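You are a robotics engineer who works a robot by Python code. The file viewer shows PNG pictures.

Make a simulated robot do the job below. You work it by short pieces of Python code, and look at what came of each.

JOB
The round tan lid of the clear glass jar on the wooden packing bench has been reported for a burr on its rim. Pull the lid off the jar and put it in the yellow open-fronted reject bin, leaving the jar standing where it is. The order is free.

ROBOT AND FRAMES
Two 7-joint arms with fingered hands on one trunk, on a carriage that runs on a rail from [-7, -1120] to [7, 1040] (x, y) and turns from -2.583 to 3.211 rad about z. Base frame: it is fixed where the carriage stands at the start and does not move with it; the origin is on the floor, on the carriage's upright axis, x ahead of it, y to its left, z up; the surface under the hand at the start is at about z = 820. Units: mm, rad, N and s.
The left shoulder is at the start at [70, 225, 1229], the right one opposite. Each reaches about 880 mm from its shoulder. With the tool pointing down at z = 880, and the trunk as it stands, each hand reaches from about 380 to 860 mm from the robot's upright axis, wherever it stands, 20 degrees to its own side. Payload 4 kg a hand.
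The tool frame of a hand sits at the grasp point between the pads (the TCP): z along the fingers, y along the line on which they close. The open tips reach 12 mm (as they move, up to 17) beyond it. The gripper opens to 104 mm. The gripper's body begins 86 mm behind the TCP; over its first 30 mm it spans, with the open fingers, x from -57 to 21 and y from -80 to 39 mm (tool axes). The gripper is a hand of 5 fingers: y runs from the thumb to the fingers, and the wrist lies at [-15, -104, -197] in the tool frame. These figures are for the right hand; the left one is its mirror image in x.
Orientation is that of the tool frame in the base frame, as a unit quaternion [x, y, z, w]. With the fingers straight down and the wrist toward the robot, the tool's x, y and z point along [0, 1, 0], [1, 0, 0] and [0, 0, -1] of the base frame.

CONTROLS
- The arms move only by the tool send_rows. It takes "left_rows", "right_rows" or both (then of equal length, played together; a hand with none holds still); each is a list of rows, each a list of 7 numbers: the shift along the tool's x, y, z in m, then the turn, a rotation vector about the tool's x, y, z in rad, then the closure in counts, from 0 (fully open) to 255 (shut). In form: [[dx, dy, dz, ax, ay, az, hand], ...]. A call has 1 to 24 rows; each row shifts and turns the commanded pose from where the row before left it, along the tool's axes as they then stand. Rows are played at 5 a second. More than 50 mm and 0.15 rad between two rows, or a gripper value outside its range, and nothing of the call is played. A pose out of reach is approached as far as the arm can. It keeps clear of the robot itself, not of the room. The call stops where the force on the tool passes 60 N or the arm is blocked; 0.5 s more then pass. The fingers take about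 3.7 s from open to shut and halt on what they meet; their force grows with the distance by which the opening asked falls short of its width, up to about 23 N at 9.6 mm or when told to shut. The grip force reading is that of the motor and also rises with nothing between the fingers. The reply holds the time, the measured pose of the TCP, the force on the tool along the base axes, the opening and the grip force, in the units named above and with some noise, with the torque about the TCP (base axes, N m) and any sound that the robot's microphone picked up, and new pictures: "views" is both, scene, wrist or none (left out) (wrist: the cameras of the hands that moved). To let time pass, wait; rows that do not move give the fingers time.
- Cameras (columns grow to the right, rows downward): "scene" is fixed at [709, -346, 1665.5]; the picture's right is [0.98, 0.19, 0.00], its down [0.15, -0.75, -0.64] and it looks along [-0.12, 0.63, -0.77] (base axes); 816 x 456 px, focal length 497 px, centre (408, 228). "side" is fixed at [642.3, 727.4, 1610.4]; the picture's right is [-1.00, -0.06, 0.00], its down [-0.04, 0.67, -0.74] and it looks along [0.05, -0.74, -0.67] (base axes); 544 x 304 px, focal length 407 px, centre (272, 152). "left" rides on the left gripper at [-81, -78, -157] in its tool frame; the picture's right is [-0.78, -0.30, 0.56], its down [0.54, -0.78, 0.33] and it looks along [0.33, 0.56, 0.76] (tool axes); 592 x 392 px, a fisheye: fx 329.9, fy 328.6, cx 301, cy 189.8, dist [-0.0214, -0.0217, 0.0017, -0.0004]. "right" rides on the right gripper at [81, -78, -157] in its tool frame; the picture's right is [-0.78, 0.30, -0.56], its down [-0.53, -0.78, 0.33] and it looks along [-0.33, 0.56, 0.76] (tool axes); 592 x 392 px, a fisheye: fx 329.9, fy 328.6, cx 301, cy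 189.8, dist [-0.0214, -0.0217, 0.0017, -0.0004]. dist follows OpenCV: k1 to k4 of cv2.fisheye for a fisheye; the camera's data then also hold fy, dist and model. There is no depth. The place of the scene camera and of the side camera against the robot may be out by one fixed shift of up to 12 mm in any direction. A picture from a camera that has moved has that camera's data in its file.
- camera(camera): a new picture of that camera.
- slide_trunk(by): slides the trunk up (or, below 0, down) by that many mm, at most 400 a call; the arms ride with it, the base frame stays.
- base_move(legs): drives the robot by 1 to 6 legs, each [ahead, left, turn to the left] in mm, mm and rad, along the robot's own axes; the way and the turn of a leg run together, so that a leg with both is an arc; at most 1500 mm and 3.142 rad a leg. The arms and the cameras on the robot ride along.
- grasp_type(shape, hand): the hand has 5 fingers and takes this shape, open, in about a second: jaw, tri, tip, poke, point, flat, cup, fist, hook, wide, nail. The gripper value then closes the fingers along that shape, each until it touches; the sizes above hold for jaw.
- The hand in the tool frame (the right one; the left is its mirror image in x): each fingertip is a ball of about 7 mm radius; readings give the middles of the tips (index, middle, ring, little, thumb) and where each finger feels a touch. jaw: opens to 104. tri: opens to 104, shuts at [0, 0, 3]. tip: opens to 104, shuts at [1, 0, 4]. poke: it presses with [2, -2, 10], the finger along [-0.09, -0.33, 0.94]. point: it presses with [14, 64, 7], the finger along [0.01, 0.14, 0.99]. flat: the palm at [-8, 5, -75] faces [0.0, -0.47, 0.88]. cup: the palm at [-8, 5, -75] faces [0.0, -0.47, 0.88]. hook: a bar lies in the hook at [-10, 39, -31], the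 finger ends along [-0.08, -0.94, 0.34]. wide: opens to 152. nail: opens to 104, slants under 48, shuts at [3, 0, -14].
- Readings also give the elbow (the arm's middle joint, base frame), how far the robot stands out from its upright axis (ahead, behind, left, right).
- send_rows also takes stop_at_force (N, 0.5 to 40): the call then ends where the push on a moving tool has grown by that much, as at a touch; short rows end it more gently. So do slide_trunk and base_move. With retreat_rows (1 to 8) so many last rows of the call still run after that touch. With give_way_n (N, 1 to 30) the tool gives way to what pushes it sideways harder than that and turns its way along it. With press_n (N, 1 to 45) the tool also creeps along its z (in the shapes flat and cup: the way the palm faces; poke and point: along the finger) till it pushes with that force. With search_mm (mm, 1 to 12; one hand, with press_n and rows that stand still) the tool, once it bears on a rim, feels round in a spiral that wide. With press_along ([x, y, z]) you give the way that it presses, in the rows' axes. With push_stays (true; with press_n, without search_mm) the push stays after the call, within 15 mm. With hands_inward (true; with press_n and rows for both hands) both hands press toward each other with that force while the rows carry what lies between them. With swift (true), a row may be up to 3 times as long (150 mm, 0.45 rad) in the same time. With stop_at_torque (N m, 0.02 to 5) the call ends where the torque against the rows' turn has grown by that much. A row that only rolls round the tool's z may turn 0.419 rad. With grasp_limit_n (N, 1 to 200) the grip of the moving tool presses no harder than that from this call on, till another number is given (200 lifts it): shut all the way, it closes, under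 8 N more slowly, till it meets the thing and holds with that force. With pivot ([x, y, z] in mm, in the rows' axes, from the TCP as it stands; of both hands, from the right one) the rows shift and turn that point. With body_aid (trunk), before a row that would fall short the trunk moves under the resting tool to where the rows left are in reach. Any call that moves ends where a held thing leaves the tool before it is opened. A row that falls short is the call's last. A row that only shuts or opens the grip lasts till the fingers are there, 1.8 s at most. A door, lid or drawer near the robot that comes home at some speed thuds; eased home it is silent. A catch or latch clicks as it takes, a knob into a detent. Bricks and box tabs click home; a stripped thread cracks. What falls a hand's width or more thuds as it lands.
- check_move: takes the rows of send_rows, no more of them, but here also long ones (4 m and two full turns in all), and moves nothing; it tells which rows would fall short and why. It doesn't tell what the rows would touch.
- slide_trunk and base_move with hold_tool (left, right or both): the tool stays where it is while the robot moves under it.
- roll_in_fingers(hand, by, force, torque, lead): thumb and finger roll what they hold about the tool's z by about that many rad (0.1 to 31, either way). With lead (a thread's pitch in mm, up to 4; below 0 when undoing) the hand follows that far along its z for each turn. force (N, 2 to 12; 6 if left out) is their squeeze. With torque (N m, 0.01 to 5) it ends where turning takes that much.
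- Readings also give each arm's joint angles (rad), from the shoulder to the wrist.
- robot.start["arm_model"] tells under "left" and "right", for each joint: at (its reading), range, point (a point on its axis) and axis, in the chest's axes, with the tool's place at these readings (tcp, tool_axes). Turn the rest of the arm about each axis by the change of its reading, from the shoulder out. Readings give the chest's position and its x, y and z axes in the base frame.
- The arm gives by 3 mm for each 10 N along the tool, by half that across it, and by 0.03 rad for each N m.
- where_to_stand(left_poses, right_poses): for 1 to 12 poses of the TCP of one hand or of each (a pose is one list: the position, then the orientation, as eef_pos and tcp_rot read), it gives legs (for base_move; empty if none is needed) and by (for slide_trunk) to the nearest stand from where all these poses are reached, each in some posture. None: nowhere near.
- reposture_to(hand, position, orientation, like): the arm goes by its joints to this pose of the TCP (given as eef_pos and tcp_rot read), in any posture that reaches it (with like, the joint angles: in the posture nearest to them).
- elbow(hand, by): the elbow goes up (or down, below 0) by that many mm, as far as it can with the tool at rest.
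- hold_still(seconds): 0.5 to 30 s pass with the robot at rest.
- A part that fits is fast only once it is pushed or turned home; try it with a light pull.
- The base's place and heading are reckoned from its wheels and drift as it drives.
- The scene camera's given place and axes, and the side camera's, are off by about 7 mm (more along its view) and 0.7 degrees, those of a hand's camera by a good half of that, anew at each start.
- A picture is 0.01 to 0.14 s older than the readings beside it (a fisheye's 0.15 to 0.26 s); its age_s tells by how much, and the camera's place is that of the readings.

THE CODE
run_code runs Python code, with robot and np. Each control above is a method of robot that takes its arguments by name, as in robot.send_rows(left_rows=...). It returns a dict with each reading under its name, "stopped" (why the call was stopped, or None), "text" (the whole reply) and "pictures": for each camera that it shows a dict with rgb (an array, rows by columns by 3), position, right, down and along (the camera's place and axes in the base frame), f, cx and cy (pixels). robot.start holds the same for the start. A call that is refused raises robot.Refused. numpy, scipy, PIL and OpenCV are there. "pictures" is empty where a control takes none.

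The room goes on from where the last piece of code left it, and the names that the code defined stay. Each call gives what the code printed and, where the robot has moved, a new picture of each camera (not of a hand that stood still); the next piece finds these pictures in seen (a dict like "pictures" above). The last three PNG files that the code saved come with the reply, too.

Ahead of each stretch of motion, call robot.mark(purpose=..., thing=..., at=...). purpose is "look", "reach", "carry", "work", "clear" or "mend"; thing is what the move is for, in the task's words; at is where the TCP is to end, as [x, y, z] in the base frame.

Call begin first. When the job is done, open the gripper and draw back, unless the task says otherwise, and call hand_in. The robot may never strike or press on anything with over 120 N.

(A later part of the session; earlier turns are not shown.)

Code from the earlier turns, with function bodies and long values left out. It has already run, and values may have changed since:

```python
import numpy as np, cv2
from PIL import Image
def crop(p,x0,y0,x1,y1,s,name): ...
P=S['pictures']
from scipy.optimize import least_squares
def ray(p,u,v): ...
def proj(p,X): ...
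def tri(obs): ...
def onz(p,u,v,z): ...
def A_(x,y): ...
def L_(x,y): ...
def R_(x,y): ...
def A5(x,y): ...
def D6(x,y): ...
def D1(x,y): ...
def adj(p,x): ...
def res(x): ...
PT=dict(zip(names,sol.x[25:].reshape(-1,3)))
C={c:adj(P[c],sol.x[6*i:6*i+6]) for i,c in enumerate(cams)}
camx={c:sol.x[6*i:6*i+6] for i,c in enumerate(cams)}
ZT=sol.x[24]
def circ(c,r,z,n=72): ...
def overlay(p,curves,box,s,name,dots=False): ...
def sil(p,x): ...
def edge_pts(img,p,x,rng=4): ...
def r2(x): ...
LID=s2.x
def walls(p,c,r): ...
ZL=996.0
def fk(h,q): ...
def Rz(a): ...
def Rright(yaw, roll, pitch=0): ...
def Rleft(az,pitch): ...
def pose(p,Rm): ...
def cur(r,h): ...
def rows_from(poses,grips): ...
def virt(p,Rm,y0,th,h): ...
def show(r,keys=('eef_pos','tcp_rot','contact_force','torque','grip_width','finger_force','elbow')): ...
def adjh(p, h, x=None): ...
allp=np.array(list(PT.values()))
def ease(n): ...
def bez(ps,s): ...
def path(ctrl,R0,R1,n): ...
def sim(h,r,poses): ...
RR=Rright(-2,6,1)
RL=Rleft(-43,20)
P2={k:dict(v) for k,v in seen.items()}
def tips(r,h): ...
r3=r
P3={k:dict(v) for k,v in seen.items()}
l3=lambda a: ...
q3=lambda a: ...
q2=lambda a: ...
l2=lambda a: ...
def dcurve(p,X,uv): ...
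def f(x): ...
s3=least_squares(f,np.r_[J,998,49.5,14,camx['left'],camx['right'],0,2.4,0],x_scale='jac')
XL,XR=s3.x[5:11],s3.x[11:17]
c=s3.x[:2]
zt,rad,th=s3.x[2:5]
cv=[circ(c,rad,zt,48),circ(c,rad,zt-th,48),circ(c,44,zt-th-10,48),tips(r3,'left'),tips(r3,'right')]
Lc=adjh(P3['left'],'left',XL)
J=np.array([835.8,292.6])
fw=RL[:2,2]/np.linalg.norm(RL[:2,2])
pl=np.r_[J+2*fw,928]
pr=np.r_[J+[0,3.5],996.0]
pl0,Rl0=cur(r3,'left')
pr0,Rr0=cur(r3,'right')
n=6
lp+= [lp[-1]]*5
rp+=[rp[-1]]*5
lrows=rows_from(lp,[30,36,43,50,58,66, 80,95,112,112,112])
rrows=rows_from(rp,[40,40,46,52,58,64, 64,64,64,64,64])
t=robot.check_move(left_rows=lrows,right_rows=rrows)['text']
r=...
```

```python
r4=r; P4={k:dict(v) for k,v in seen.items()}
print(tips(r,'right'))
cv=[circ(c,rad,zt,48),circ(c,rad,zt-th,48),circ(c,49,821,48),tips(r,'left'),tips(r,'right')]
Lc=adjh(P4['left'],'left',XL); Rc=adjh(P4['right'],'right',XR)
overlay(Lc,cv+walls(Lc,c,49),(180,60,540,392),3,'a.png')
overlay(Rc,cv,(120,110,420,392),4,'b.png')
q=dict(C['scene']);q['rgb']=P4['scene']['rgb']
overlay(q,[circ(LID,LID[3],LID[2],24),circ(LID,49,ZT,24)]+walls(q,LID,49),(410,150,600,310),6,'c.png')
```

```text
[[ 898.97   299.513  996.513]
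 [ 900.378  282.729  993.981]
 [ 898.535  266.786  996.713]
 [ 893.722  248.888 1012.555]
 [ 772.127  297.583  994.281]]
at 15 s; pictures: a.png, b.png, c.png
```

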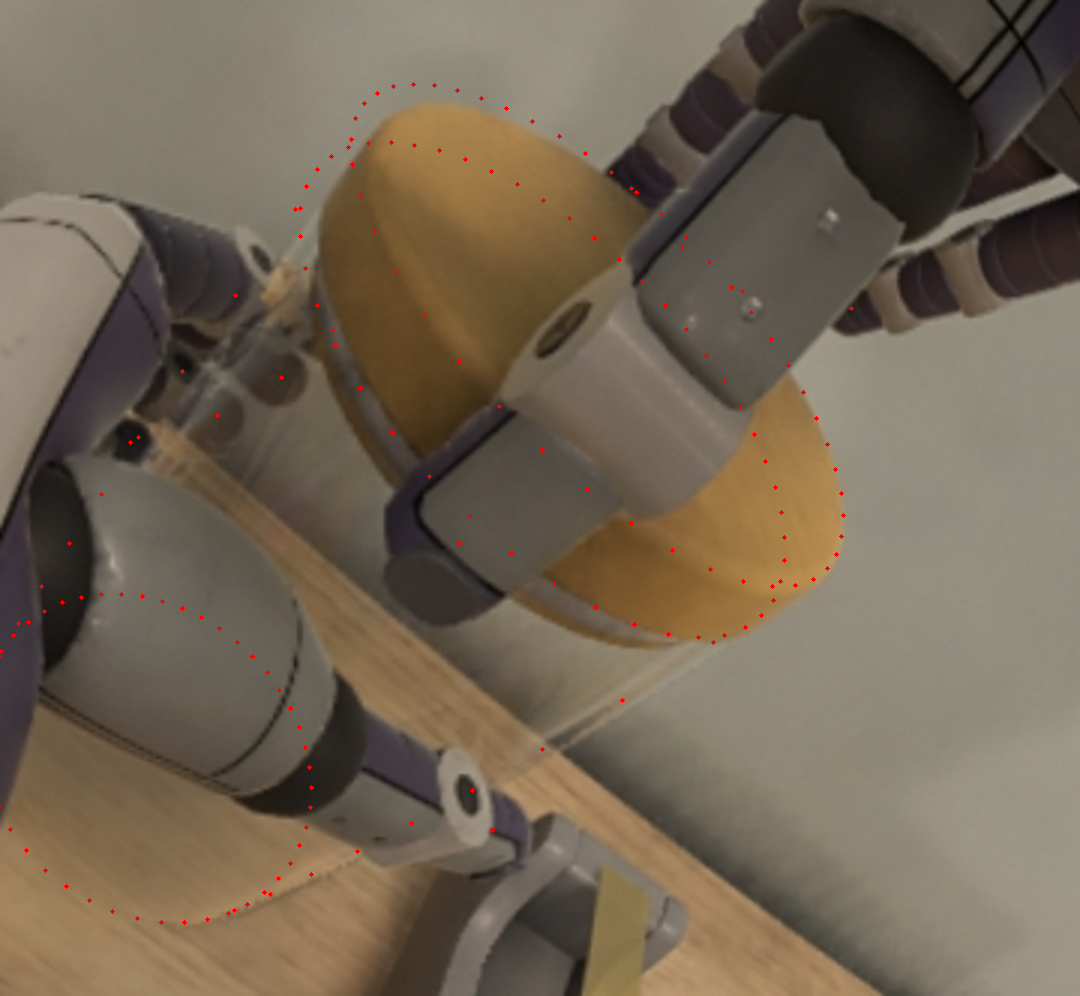

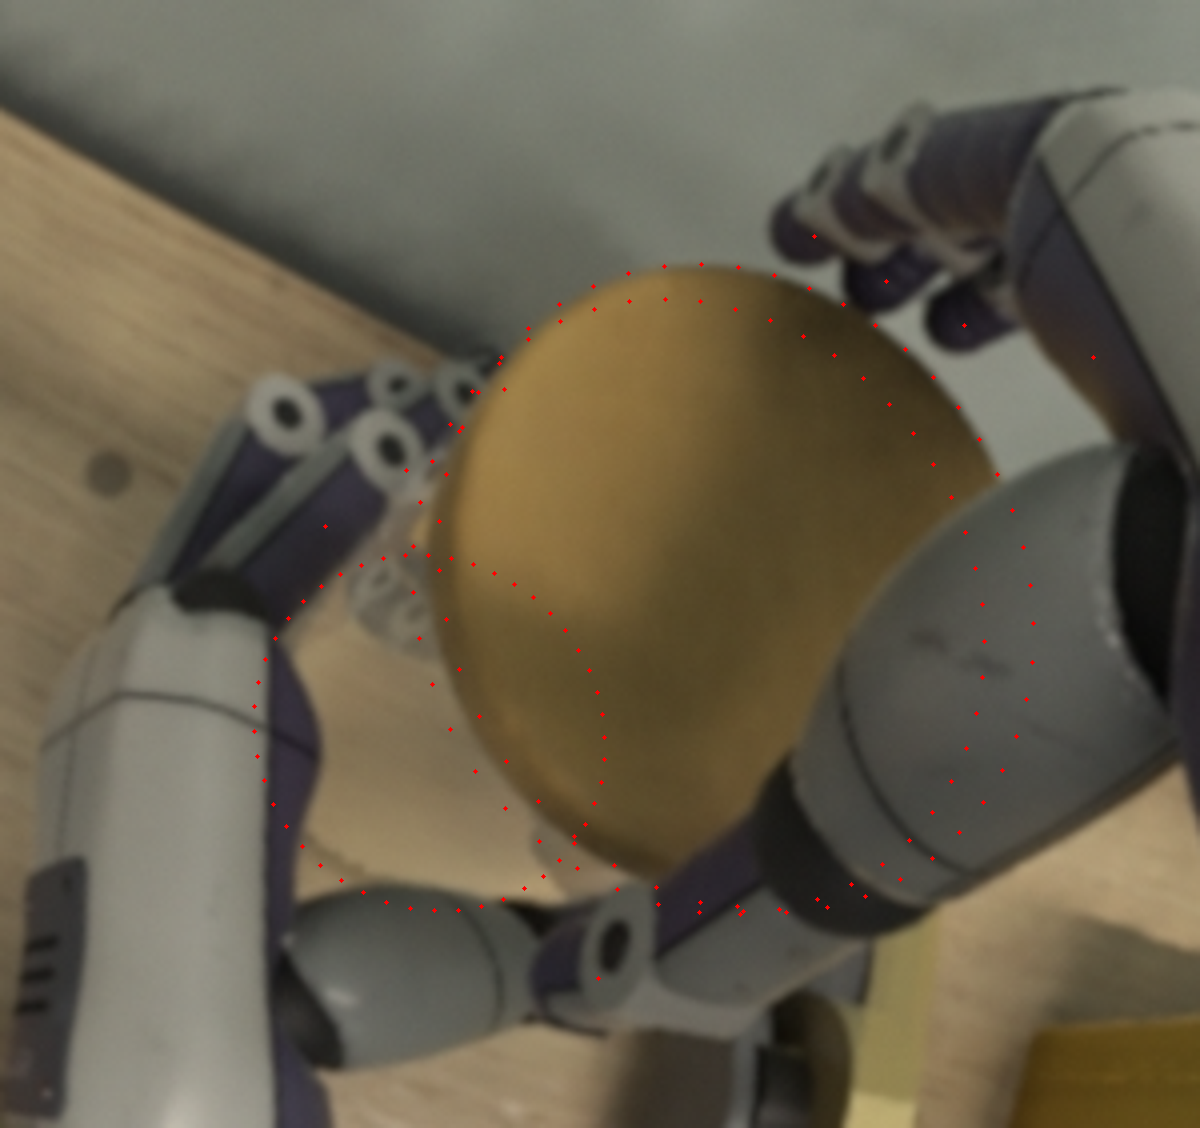

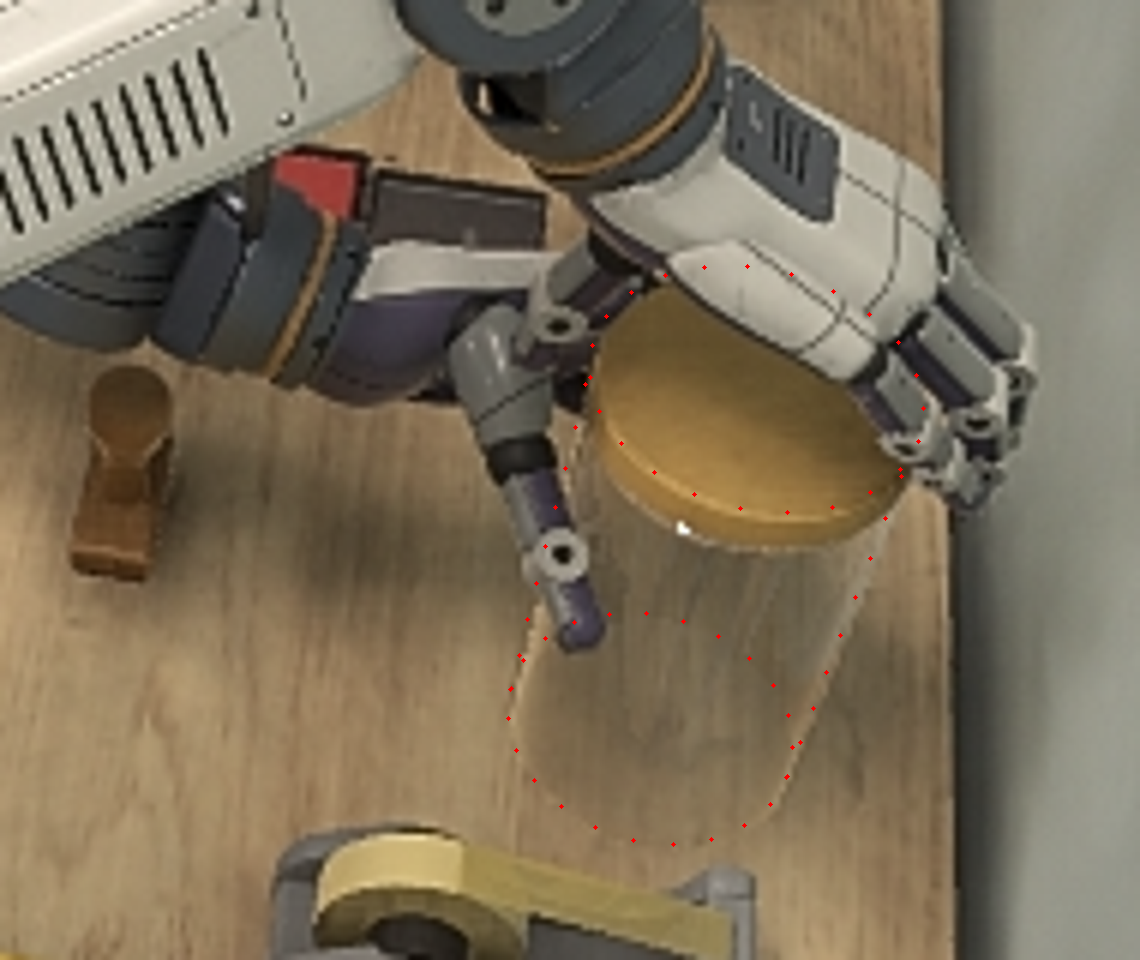

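```python
l4=lambda a:np.array(a,float)/3+[180,60]; q4=lambda a:np.array(a,float)/4+[120,110]
def f4(x):
    top=circ(x,rad-.6,x[2]-.6,200); bot=circ(x,rad,x[2]-th,200)
    return np.concatenate([dcurve(Lc,top,l4([(385,122),(440,103),(520,122),(600,170),(795,380),(835,480),(842,535)])),
      dcurve(Lc,bot,l4([(318,240),(345,350),(400,440),(600,605),(700,641)])),
      dcurve(Rc,top,q4([(560,312),(700,265),(840,305),(940,390),(998,478)])),
      dcurve(Rc,bot,q4([(427,560),(455,690),(540,815),(640,876)]))])
s4=least_squares(f4,np.r_[c,zt]); print(s4.x,s4.cost)
pr0,Rr0=cur(r4,'right')
pr=np.r_[s4.x[:2]+[0,3.5],996.3]; print(pr-pr0)
assert np.linalg.norm(pr-pr0)<8
rp=path([pr0,pr],Rr0,Rr0,2); rp+=[rp[-1]]*4
robot.mark(purpose="reach",thing="round tan lid",at=[float(v) for v in pr])
r=robot.send_rows(right_rows=rows_from(rp,[68,78,95,114,114,114])); show(r)
```

```text
[838.437 290.425 999.135] 12.181580809190054
[ 2.537 -1.875  1.2  ]
clock: 16.9
left_eef_pos: [836.8, 290.1, 928.4]
left_tcp_rot: [0.301, 0.76, -0.211, 0.536]
left_contact_force: [4.3, 0.2, 0.2]
left_mean force: [2.14, 0.34, 0.22]
left_torque: [-0.06, 0.1, -0.06]
left_grip_width: 100.7
left_finger_force: 22.5
left_shape: wide
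left_fingertips: [[-6.3, 57.0, 2.8], [10.8, 56.1, 4.3], [27.7, 53.7, -0.1], [42.6, 50.6, -15.1], [-0.4, -55.1, 2.8]]
left_touch: [[-8.3, 45.5, -22.9], [10.0, 50.7, 2.5], [26.8, 49.0, 2.0], -, [-2.9, -45.4, -19.1]]
left_joint angles: [1.194, -0.257, -1.094, 0.553, -0.14, -0.489, 2.463]
left_elbow: [341.1, 487.5, 1001.5]
right_eef_pos: [838.4, 294.8, 997.2]
right_tcp_rot: [0.718, 0.694, 0.044, -0.034]
right_contact_force: [-5.2, 0.8, 1.5]
right_mean force: [-3.22, -0.07, 1.36]
right_torque: [0.03, 0.03, 0.02]
right_grip_width: 92.0
right_finger_force: 19.3
right_shape: wide
right_fingertips: [[6.6, 53.7, 3.6], [-10.9, 55.2, 3.7], [-28.8, 51.9, 0.0], [-42.7, 51.0, -15.9], [0.4, -52.0, 3.4]]
right_touch: [[6.1, 50.2, -0.8], [-10.0, 51.5, 3.6], [-24.8, 47.0, 0.4], -, [0.0, -46.4, -3.4]]
right_joint angles: [1.587, 0.204, -1.204, 0.595, -2.18, 1.194, -2.466]
right_elbow: [457.6, 107.6, 1124.5]
right joints allow a turn about the tool's z of: [0.349, -0.349]
trunk travel left (down, up): [-609.0, 331.0]
robot x, y, heading: [4.0, 284.2, 0.221]
stands out: [890.0, 486.0, 976.0, 1615.0]
chest position: [0.9, 287.1, 1115.7]
chest axes: [[0.9762, 0.2167, 0.0004], [-0.2167, 0.9762, -0.0001], [-0.0004, 0.0, 1.0]]
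at 17 s; pictures: scene, right, left, side
```

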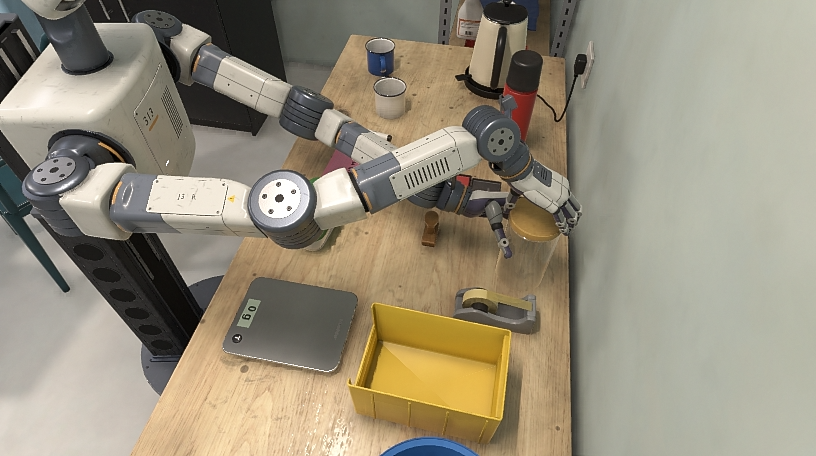

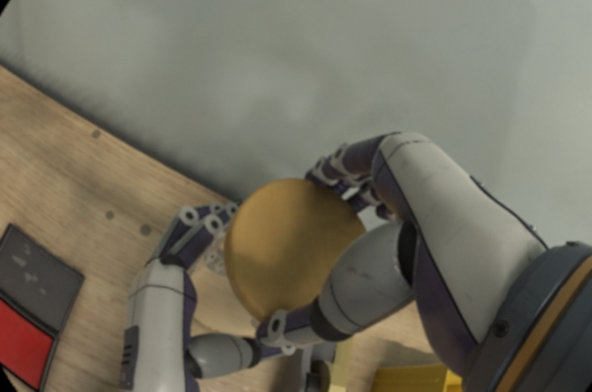

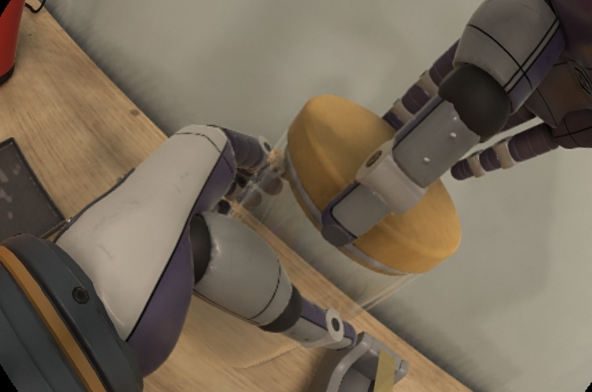

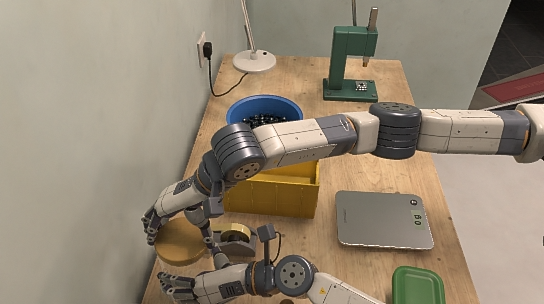

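```python
r5=r
pr0,Rr0=cur(r5,'right')
zs=[0,0.5,2,4,6,8.5,11,14,17,21,26,31,35]
rp=[(pr0+[-min(1.5,z*.75),0,z],Rr0) for z in zs]
rows=rows_from(rp,[123]*(len(zs)-1))
t=robot.check_move(right_rows=rows)['text']; print(t)
if t.startswith('every row'):
    robot.mark(purpose="work",thing="round tan lid: pull it off the jar",at=[float(v) for v in rp[-1][0]])
    r=robot.send_rows(right_rows=rows); show(r)
```

```text
every row is in reach
right fingertips at the last pose, as now bent (base frame): [[892.0, 298.0, 1029.0], [894.0, 281.0, 1027.0], [889.0, 264.0, 1029.0], [887.0, 248.0, 1043.0], [786.0, 296.0, 1028.0]]
clock: 19.7
left_eef_pos: [836.3, 290.1, 928.0]
left_tcp_rot: [0.301, 0.76, -0.211, 0.536]
left_contact_force: [-1.4, 0.5, 0.8]
left_torque: [-0.06, 0.03, -0.02]
left_grip_width: 100.6
left_finger_force: 23.0
left_shape: wide
left_fingertips: [[-6.3, 57.0, 2.8], [10.8, 56.1, 4.3], [27.7, 53.7, -0.1], [42.6, 50.6, -15.1], [-0.4, -55.1, 2.8]]
left_touch: [[-8.0, 46.3, -22.9], [11.2, 51.1, 3.6], [26.6, 48.4, 1.9], -, [-1.6, -45.0, -18.8]]
left_joint angles: [1.19, -0.253, -1.094, 0.562, -0.143, -0.494, 2.466]
left_elbow: [341.8, 488.3, 1001.9]
right_eef_pos: [837.9, 293.0, 1032.6]
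right_tcp_rot: [0.718, 0.694, 0.046, -0.032]
right_contact_force: [0.2, -0.5, -0.6]
right_torque: [-0.02, -0.05, 0.02]
right_grip_width: 92.3
right_finger_force: 23.3
right_shape: wide
right_fingertips: [[6.4, 55.2, 4.1], [-10.9, 55.2, 3.7], [-27.4, 52.3, -0.2], [-42.7, 51.0, -15.9], [-1.1, -51.8, 4.0]]
right_touch: [[5.3, 50.0, -1.1], [-10.5, 50.2, 3.6], [-24.6, 47.6, 0.1], -, [-1.4, -46.4, -1.8]]
right_joint angles: [1.642, 0.192, -1.197, 0.564, -2.161, 1.232, -2.494]
right_elbow: [455.4, 110.1, 1144.4]
right joints allow a turn about the tool's z of: [0.349, -0.349]
trunk travel left (down, up): [-609.0, 331.0]
robot x, y, heading: [4.0, 284.2, 0.221]
stands out: [889.0, 486.0, 976.0, 1615.0]
chest position: [1.2, 287.1, 1115.7]
chest axes: [[0.9762, 0.2167, 0.0001], [-0.2167, 0.9762, 0.0], [-0.0001, 0.0, 1.0]]
heard: pop
at 20 s; pictures: scene, right, side
```

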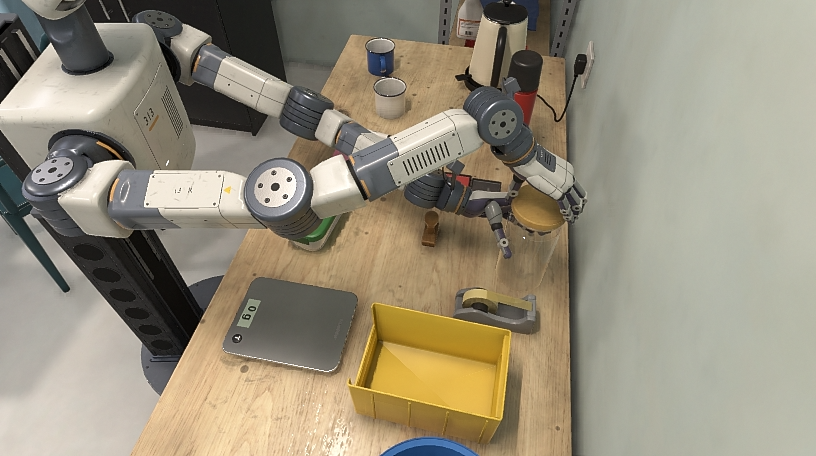

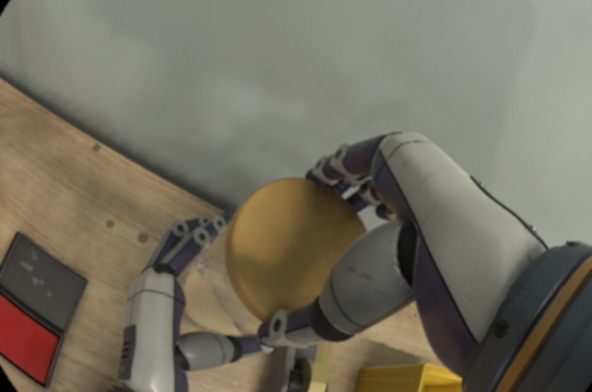

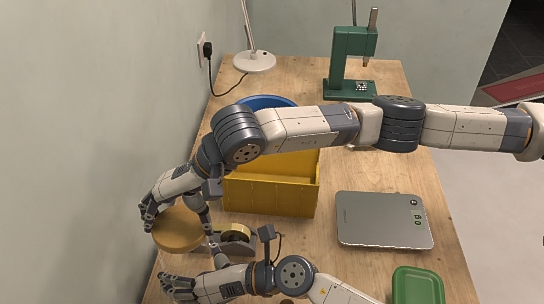

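```python
r6=r
Image.fromarray(robot.camera(camera='left')['pictures']['left']['rgb']).resize((1184,784),Image.BICUBIC).save('a.png')
pr0,Rr0=cur(r6,'right')
RB=Rright(-2,5,1)
over=np.array([688,19,985.])
rp=path([pr0,[800,200,1050],[688,19,1045],over],Rr0,RB,12)
rows=rows_from(rp,[123]*12)
t=robot.check_move(right_rows=rows+rows_from([rp[-1],(np.array([688,19,845.]),RB)],[123]))['text']; print(t)
if t.startswith('every row'):
    robot.mark(purpose="carry",thing="round tan lid to the yellow reject bin",at=[688,19,846])
    r=robot.send_rows(right_rows=rows); show(r)
```

```text
every row is in reach
right fingertips at the last pose, as now bent (base frame): [[744.0, 24.0, 842.0], [744.0, 7.0, 840.0], [740.0, -9.0, 843.0], [738.0, -26.0, 857.0], [637.0, 21.0, 840.0]]
clock: 22.6
left_eef_pos: [836.4, 290.2, 928.1]
left_tcp_rot: [0.302, 0.76, -0.21, 0.536]
left_contact_force: [-0.2, -0.1, 1.7]
left_torque: [0.0, -0.01, 0.0]
left_grip_width: 100.5
left_finger_force: 22.8
left_shape: wide
left_fingertips: [[-6.3, 57.0, 2.8], [10.8, 56.1, 4.3], [27.7, 53.7, -0.1], [42.6, 50.6, -15.1], [-0.4, -55.1, 2.8]]
left_touch: [[-8.2, 46.5, -23.0], [11.3, 51.6, 3.4], [26.9, 49.8, 2.2], -, [-2.3, -45.1, -19.2]]
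left_joint angles: [1.19, -0.253, -1.094, 0.562, -0.145, -0.494, 2.466]
left_elbow: [341.8, 488.3, 1001.9]
right_eef_pos: [688.1, 21.2, 983.1]
right_tcp_rot: [0.717, 0.696, 0.038, -0.025]
right_contact_force: [-0.5, -0.1, -0.8]
right_torque: [-0.01, -0.04, -0.02]
right_grip_width: 92.3
right_finger_force: 22.8
right_shape: wide
right_fingertips: [[6.4, 55.2, 4.1], [-10.9, 55.2, 3.7], [-26.9, 51.5, 0.8], [-42.7, 51.0, -15.9], [-0.1, -52.4, 2.8]]
right_touch: [[4.9, 50.2, -0.8], [-10.3, 51.0, 4.1], [-24.9, 48.1, 0.9], -, [0.8, -45.6, -2.3]]
right_joint angles: [1.37, 1.183, -1.126, 1.663, -1.991, 1.274, -2.402]
right_elbow: [326.7, -188.4, 1093.2]
right joints allow a turn about the tool's z of: [2.443, -0.349]
trunk travel left (down, up): [-609.0, 331.0]
robot x, y, heading: [4.0, 284.2, 0.221]
stands out: [877.0, 486.0, 976.0, 1615.0]
chest position: [1.2, 287.2, 1115.7]
chest axes: [[0.9763, 0.2166, 0.0], [-0.2166, 0.9763, -0.0001], [-0.0001, 0.0001, 1.0]]
at 23 s; pictures: scene, right, side, a.png
```

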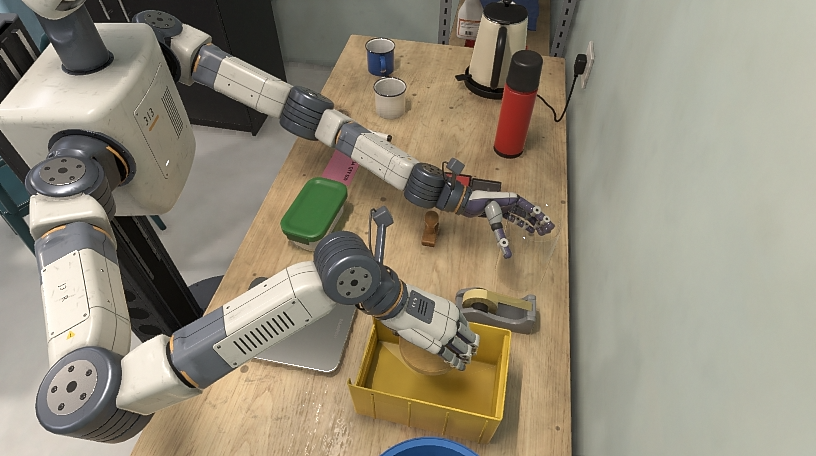

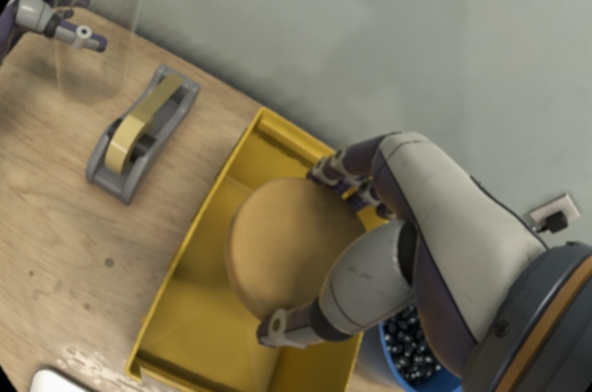

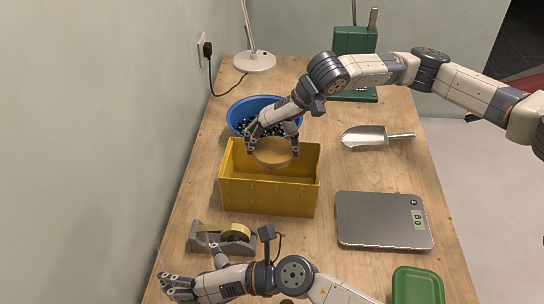

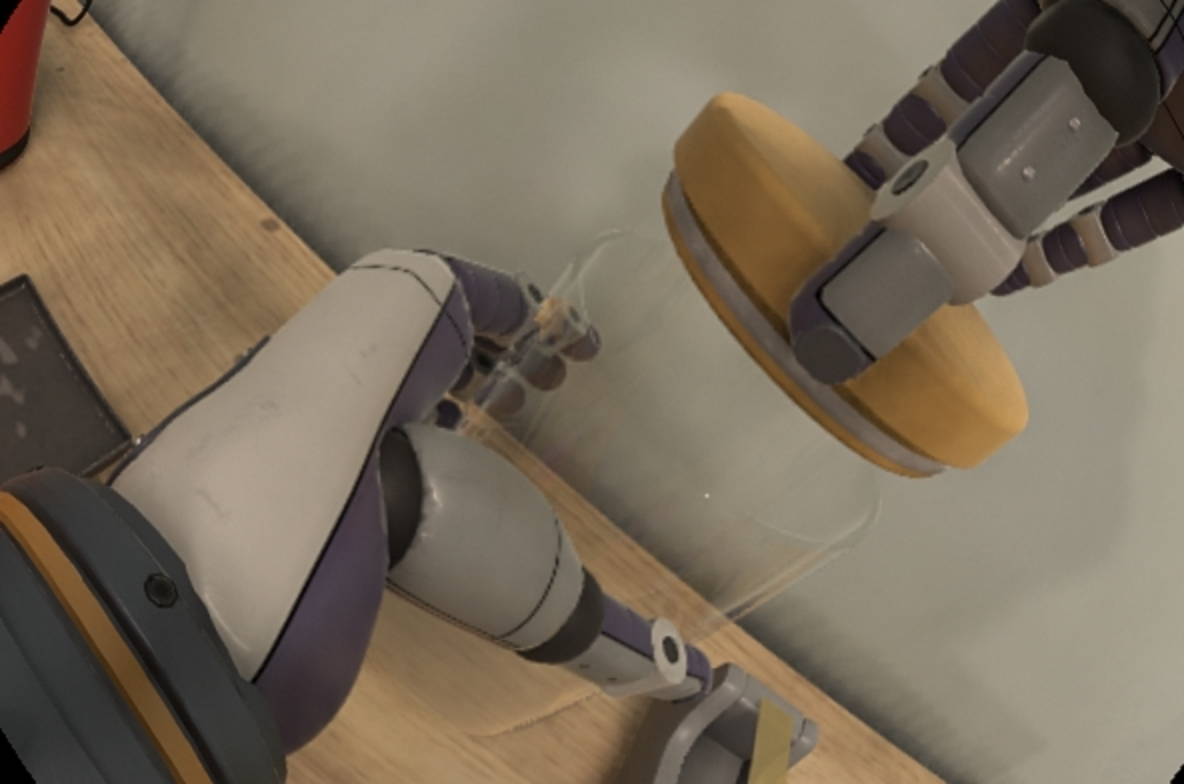

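```python
r7=r; P7={k:dict(v) for k,v in seen.items()}
Rc=adjh(P7['right'],'right',XR); dr=s3.x[17:20]
cs=[PT[k]+dr for k in('binFL','binBL','binBR','binFR','binFL')]
overlay(Rc,[np.linspace(a,b,15) for a,b in zip(cs[:-1],cs[1:])]+[allp+dr],(90,80,430,392),3,'a.png')
for uv in [(262,108),(127,373),(361,335),(347,388)]: print(onz(Rc,*uv,944))
crop(P7['scene'],330,250,530,450,5,'b.png')
```

```text
[809.166  78.117 944.   ]
[580.777  84.979 944.   ]
[663.006 -63.963 944.   ]
[618.908 -63.245 944.   ]
at 23 s; pictures: a.png, b.png
```

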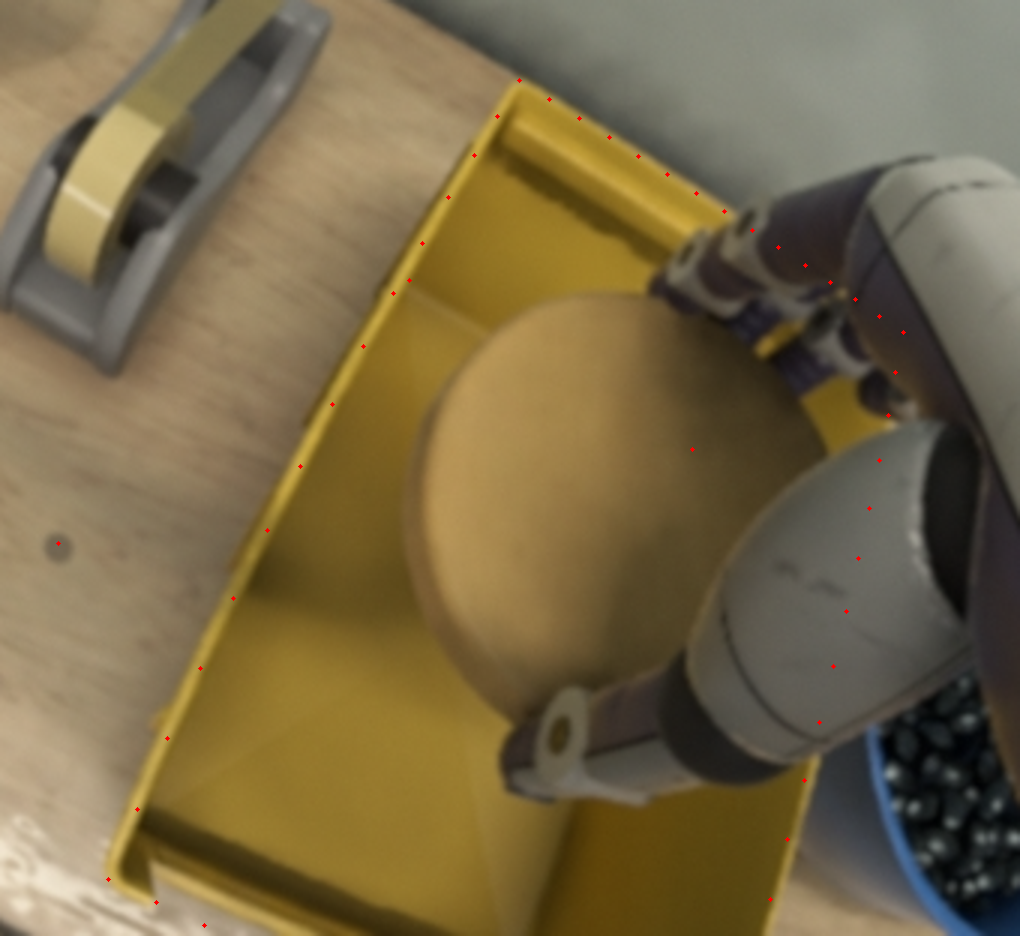

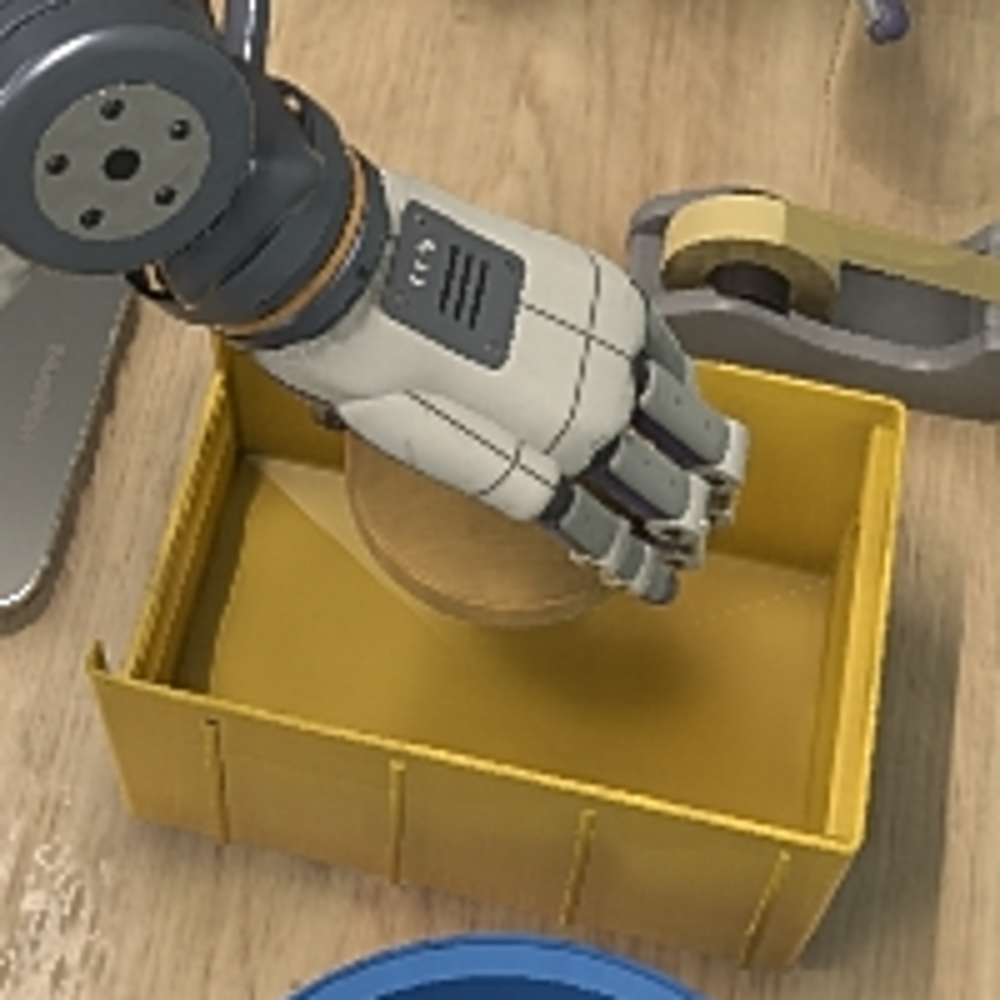

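```python
pr0,Rr0=cur(r7,'right')
robot.mark(purpose="carry",thing="round tan lid into the yellow reject bin",at=[688,19,845])
rp=path([pr0,[688,19,920],[688,19,857]],Rr0,Rr0,7)
r=robot.send_rows(right_rows=rows_from(rp,[123]*7))
print(r['stopped'],r['right_eef_pos'],r['right_contact_force'],r['right_elbow'])
if r['stopped'] is None and np.linalg.norm(r['right_contact_force'])<3:
    p0,R0=cur(r,'right')
    rp=[(p0-[0,0,3.*i],R0) for i in range(8)]
    r=robot.send_rows(right_rows=rows_from(rp,[123]*7),stop_at_force=2.5)
show(r)
```

```text
None [689.0, 17.3, 857.4] [0.8, -0.7, -0.1] [317.6, -192.2, 1061.9]
clock: 26.1
left_eef_pos: [835.8, 290.4, 927.9]
left_tcp_rot: [0.302, 0.76, -0.21, 0.536]
left_contact_force: [-1.1, -0.3, 1.5]
left_torque: [0.0, 0.03, -0.02]
left_grip_width: 100.5
left_finger_force: 22.7
left_shape: wide
left_fingertips: [[-5.4, 56.6, 2.9], [10.8, 56.1, 4.3], [26.7, 54.0, 1.5], [42.6, 50.6, -15.1], [-0.4, -55.1, 2.8]]
left_touch: [[-7.4, 46.5, -22.7], [10.6, 50.6, 5.0], [27.4, 49.2, 1.6], -, [-1.6, -45.1, -19.5]]
left_joint angles: [1.189, -0.251, -1.096, 0.564, -0.143, -0.496, 2.464]
left_elbow: [341.8, 488.3, 1001.9]
right_eef_pos: [687.0, 17.6, 846.4]
right_tcp_rot: [0.717, 0.696, 0.039, -0.024]
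right_contact_force: [-0.6, -1.0, 0.4]
right_torque: [-0.03, -0.02, -0.03]
right_grip_width: 92.3
right_finger_force: 22.9
right_shape: wide
right_fingertips: [[5.1, 55.0, 4.3], [-10.9, 55.2, 3.7], [-26.9, 52.0, -0.7], [-42.7, 51.0, -15.9], [-1.5, -53.1, 3.0]]
right_touch: [[5.0, 49.7, -1.5], [-9.9, 51.5, 4.3], [-25.0, 48.5, -0.4], -, [-0.8, -46.4, -1.9]]
right_joint angles: [1.121, 1.192, -1.211, 1.656, -2.154, 0.977, -2.288]
right_elbow: [311.1, -189.5, 1059.6]
right joints allow a turn about the tool's z of: [2.618, -0.349]
trunk travel left (down, up): [-610.0, 330.0]
robot x, y, heading: [4.0, 284.2, 0.221]
stands out: [876.0, 486.0, 976.0, 1615.0]
chest position: [0.9, 287.2, 1115.6]
chest axes: [[0.9762, 0.2167, 0.0004], [-0.2167, 0.9762, -0.0001], [-0.0004, 0.0, 1.0]]
stopped in row 6 (right hand): the force on the tool changed by as much as was asked; the commanded pose now lies on the row's line, as far along as the tool got
at 26 s; pictures: scene, right, side
```

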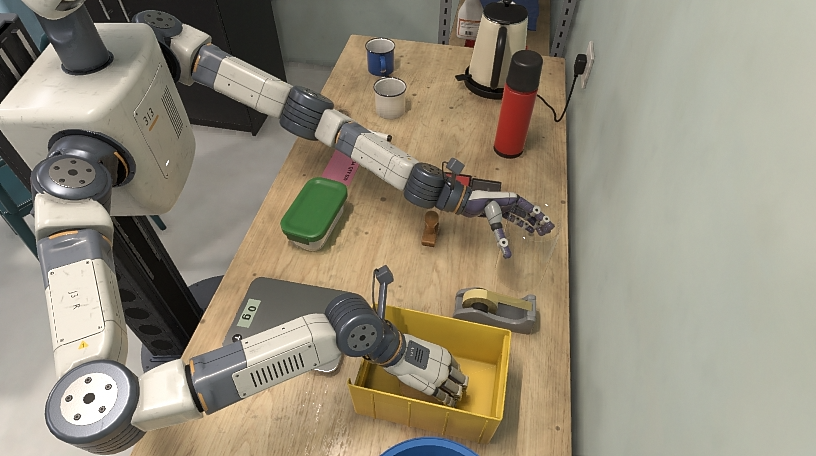

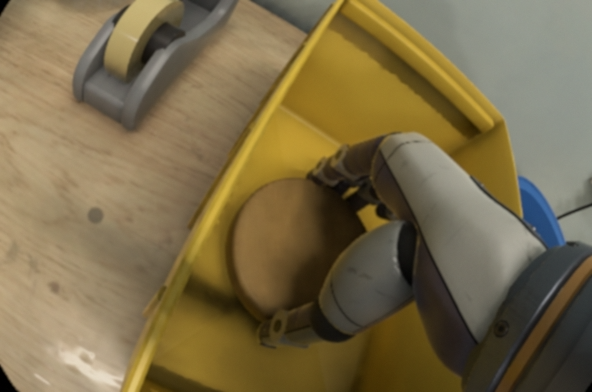

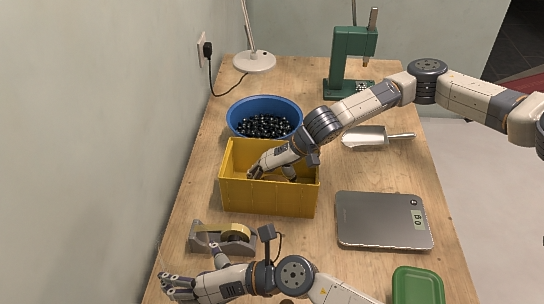

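```python
r8=r
pr0,Rr0=cur(r8,'right'); pl0,Rl0=cur(r8,'left')
n=10
rend=np.array([650,18,1050.]); lend=np.array([740,385,1030.])
rp=[(pr0,Rr0)]*2+path([pr0,pr0+[0,0,110],pr0+[0,0,170],rend],Rr0,Rr0,n)
lp=[(pl0,Rl0)]*2+path([pl0,pl0-70*Rl0[:,2]+[0,0,8],lend],Rl0,Rl0,n)
rrows=rows_from(rp,[90,55]+[55]*6+[42,28,14,0]); lrows=rows_from(lp,[80,40,28,16,4]+[0]*7)
t=robot.check_move(left_rows=lrows,right_rows=rrows)['text']; print(t)
if t.startswith('every row'):
    robot.mark(purpose="clear",thing="tan lid in the yellow reject bin, and the glass jar",at=[float(v) for v in rend])
    r=robot.send_rows(left_rows=lrows,right_rows=rrows); show(r)
```

```text
every row is in reach
left fingertips at the last pose, as now bent (base frame): [[783.0, 423.0, 1034.0], [780.0, 425.0, 1018.0], [772.0, 430.0, 1004.0], [755.0, 441.0, 995.0], [706.0, 343.0, 1028.0]]
right fingertips at the last pose, as now bent (base frame): [[706.0, 23.0, 1048.0], [707.0, 6.0, 1047.0], [703.0, -10.0, 1049.0], [701.0, -28.0, 1064.0], [600.0, 19.0, 1047.0]]
clock: 31.5
left_eef_pos: [740.0, 384.8, 1029.1]
left_tcp_rot: [0.302, 0.76, -0.21, 0.536]
left_contact_force: [0.2, 0.7, 0.0]
left_torque: [-0.01, 0.02, -0.01]
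left_grip_width: 151.7
left_finger_force: 0.0
left_shape: wide
left_fingertips: [[-5.4, 81.8, -14.2], [11.2, 83.2, -12.9], [29.0, 82.6, -17.7], [45.1, 75.8, -35.3], [1.2, -84.6, -15.2]]
left_joint angles: [1.265, 0.29, -1.227, 1.471, 0.204, -0.929, 2.421]
left_elbow: [311.7, 667.2, 1021.6]
right_eef_pos: [652.0, 18.1, 1051.3]
right_tcp_rot: [0.717, 0.696, 0.038, -0.025]
right_contact_force: [-0.1, 0.9, 0.6]
right_torque: [0.03, 0.0, -0.02]
right_grip_width: 151.6
right_finger_force: 0.1
right_shape: wide
right_fingertips: [[5.5, 82.4, -13.6], [-10.8, 82.8, -13.0], [-26.7, 84.7, -17.4], [-44.7, 77.4, -36.8], [-0.2, -83.2, -14.3]]
right_joint angles: [1.461, 1.216, -1.038, 1.751, -1.925, 1.454, -2.398]
right_elbow: [316.8, -193.6, 1110.3]
left joints allow a turn about the tool's z of: [1.047, -2.094]
right joints allow a turn about the tool's z of: [2.269, -0.349]
trunk travel left (down, up): [-610.0, 330.0]
robot x, y, heading: [4.0, 284.2, 0.221]
stands out: [815.0, 486.0, 976.0, 1615.0]
chest position: [1.3, 287.0, 1115.3]
chest axes: [[0.9763, 0.2166, 0.0], [-0.2166, 0.9763, 0.0001], [0.0, -0.0001, 1.0]]
at 31 s; pictures: scene, right, left, side
```

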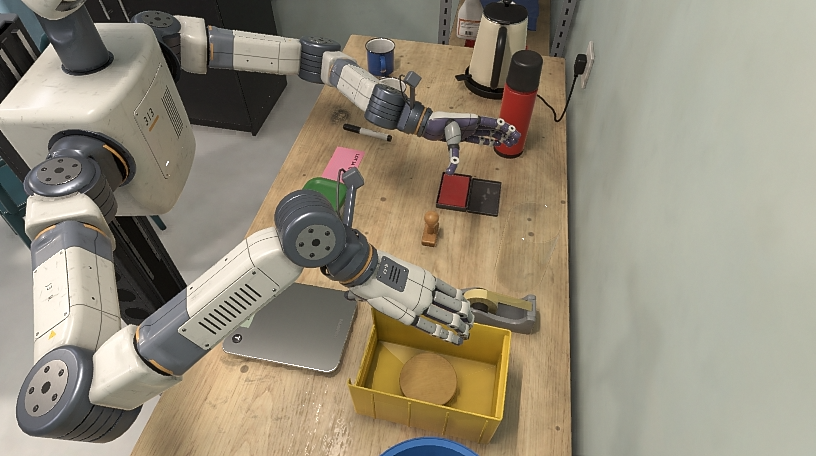

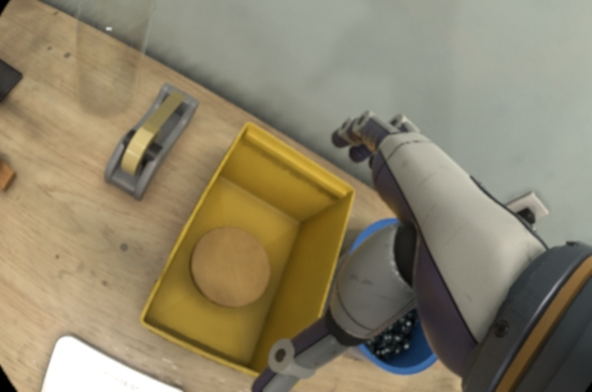

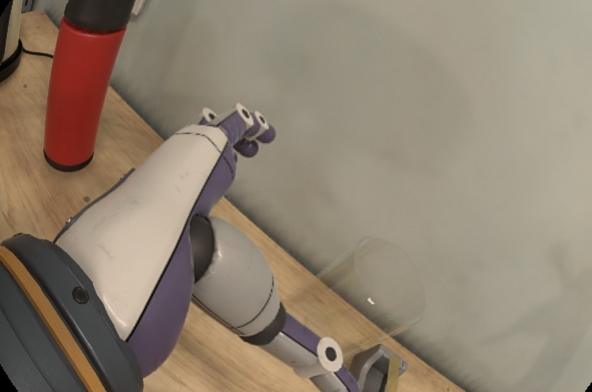

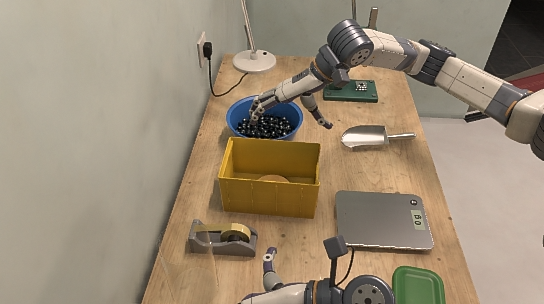

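```python
q=dict(C['scene']);q['rgb']=np.clip((seen['scene']['rgb'].astype(float)-140)*2+140,0,255).astype(np.uint8)
overlay(q,[circ(LID,49,983,24),circ(LID,49,ZT,24)]+walls(q,LID,49),(470,180,590,310),7,'a.png')
Lc=adjh(seen['left'],'left',XL)
overlay(Lc,[circ(J,49,987,24)]+walls(Lc,J,49),(260,200,460,392),4,'b.png')
Image.fromarray(((seen['scene']['rgb'].astype(int)+P['scene']['rgb'])//2).astype(np.uint8)[:,180:620]).resize((1100,1140),Image.BICUBIC).save('c.png')
```

```text
at 31 s; pictures: a.png, b.png, c.png
```

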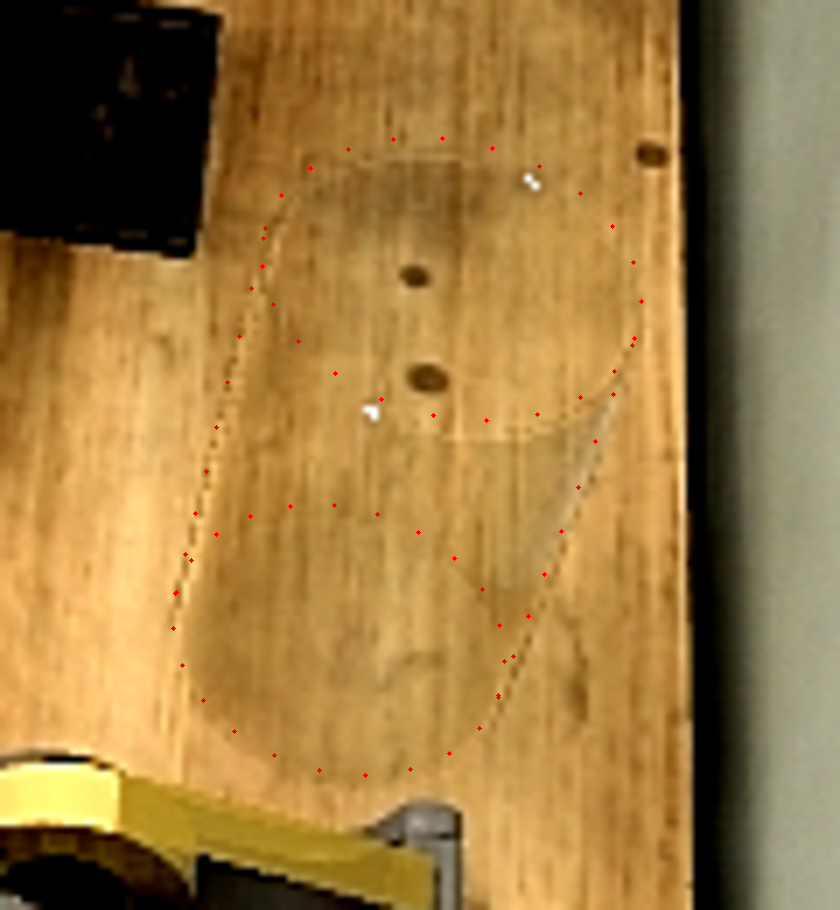

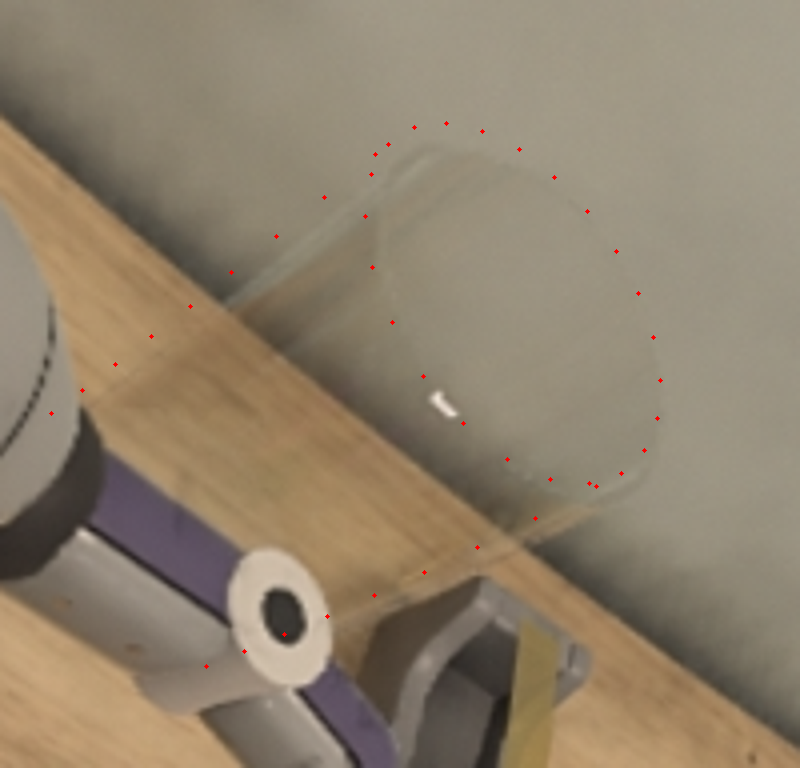

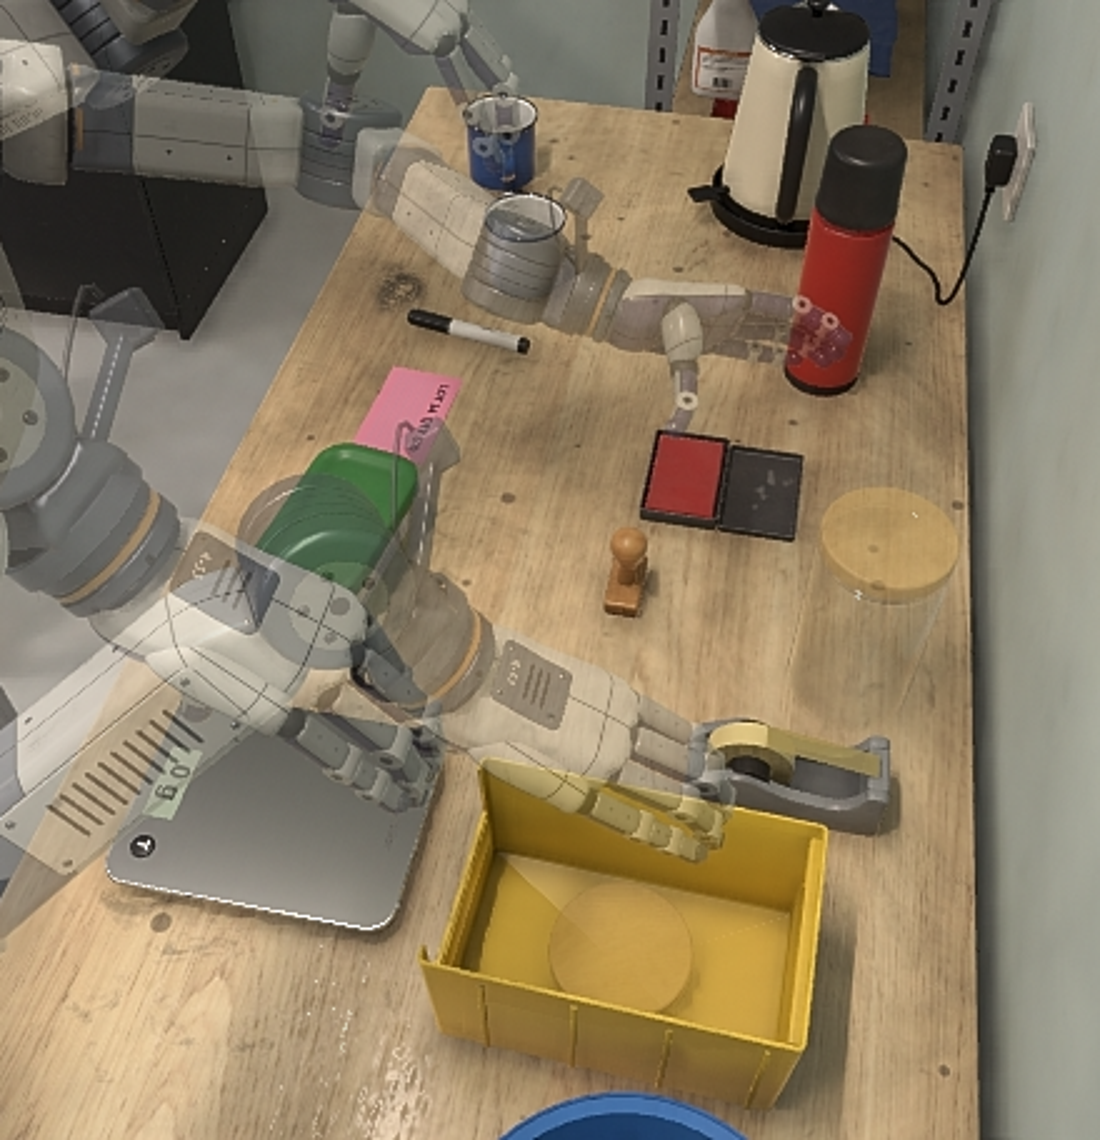

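Request:
hand_in()

```text
Handed in.
```

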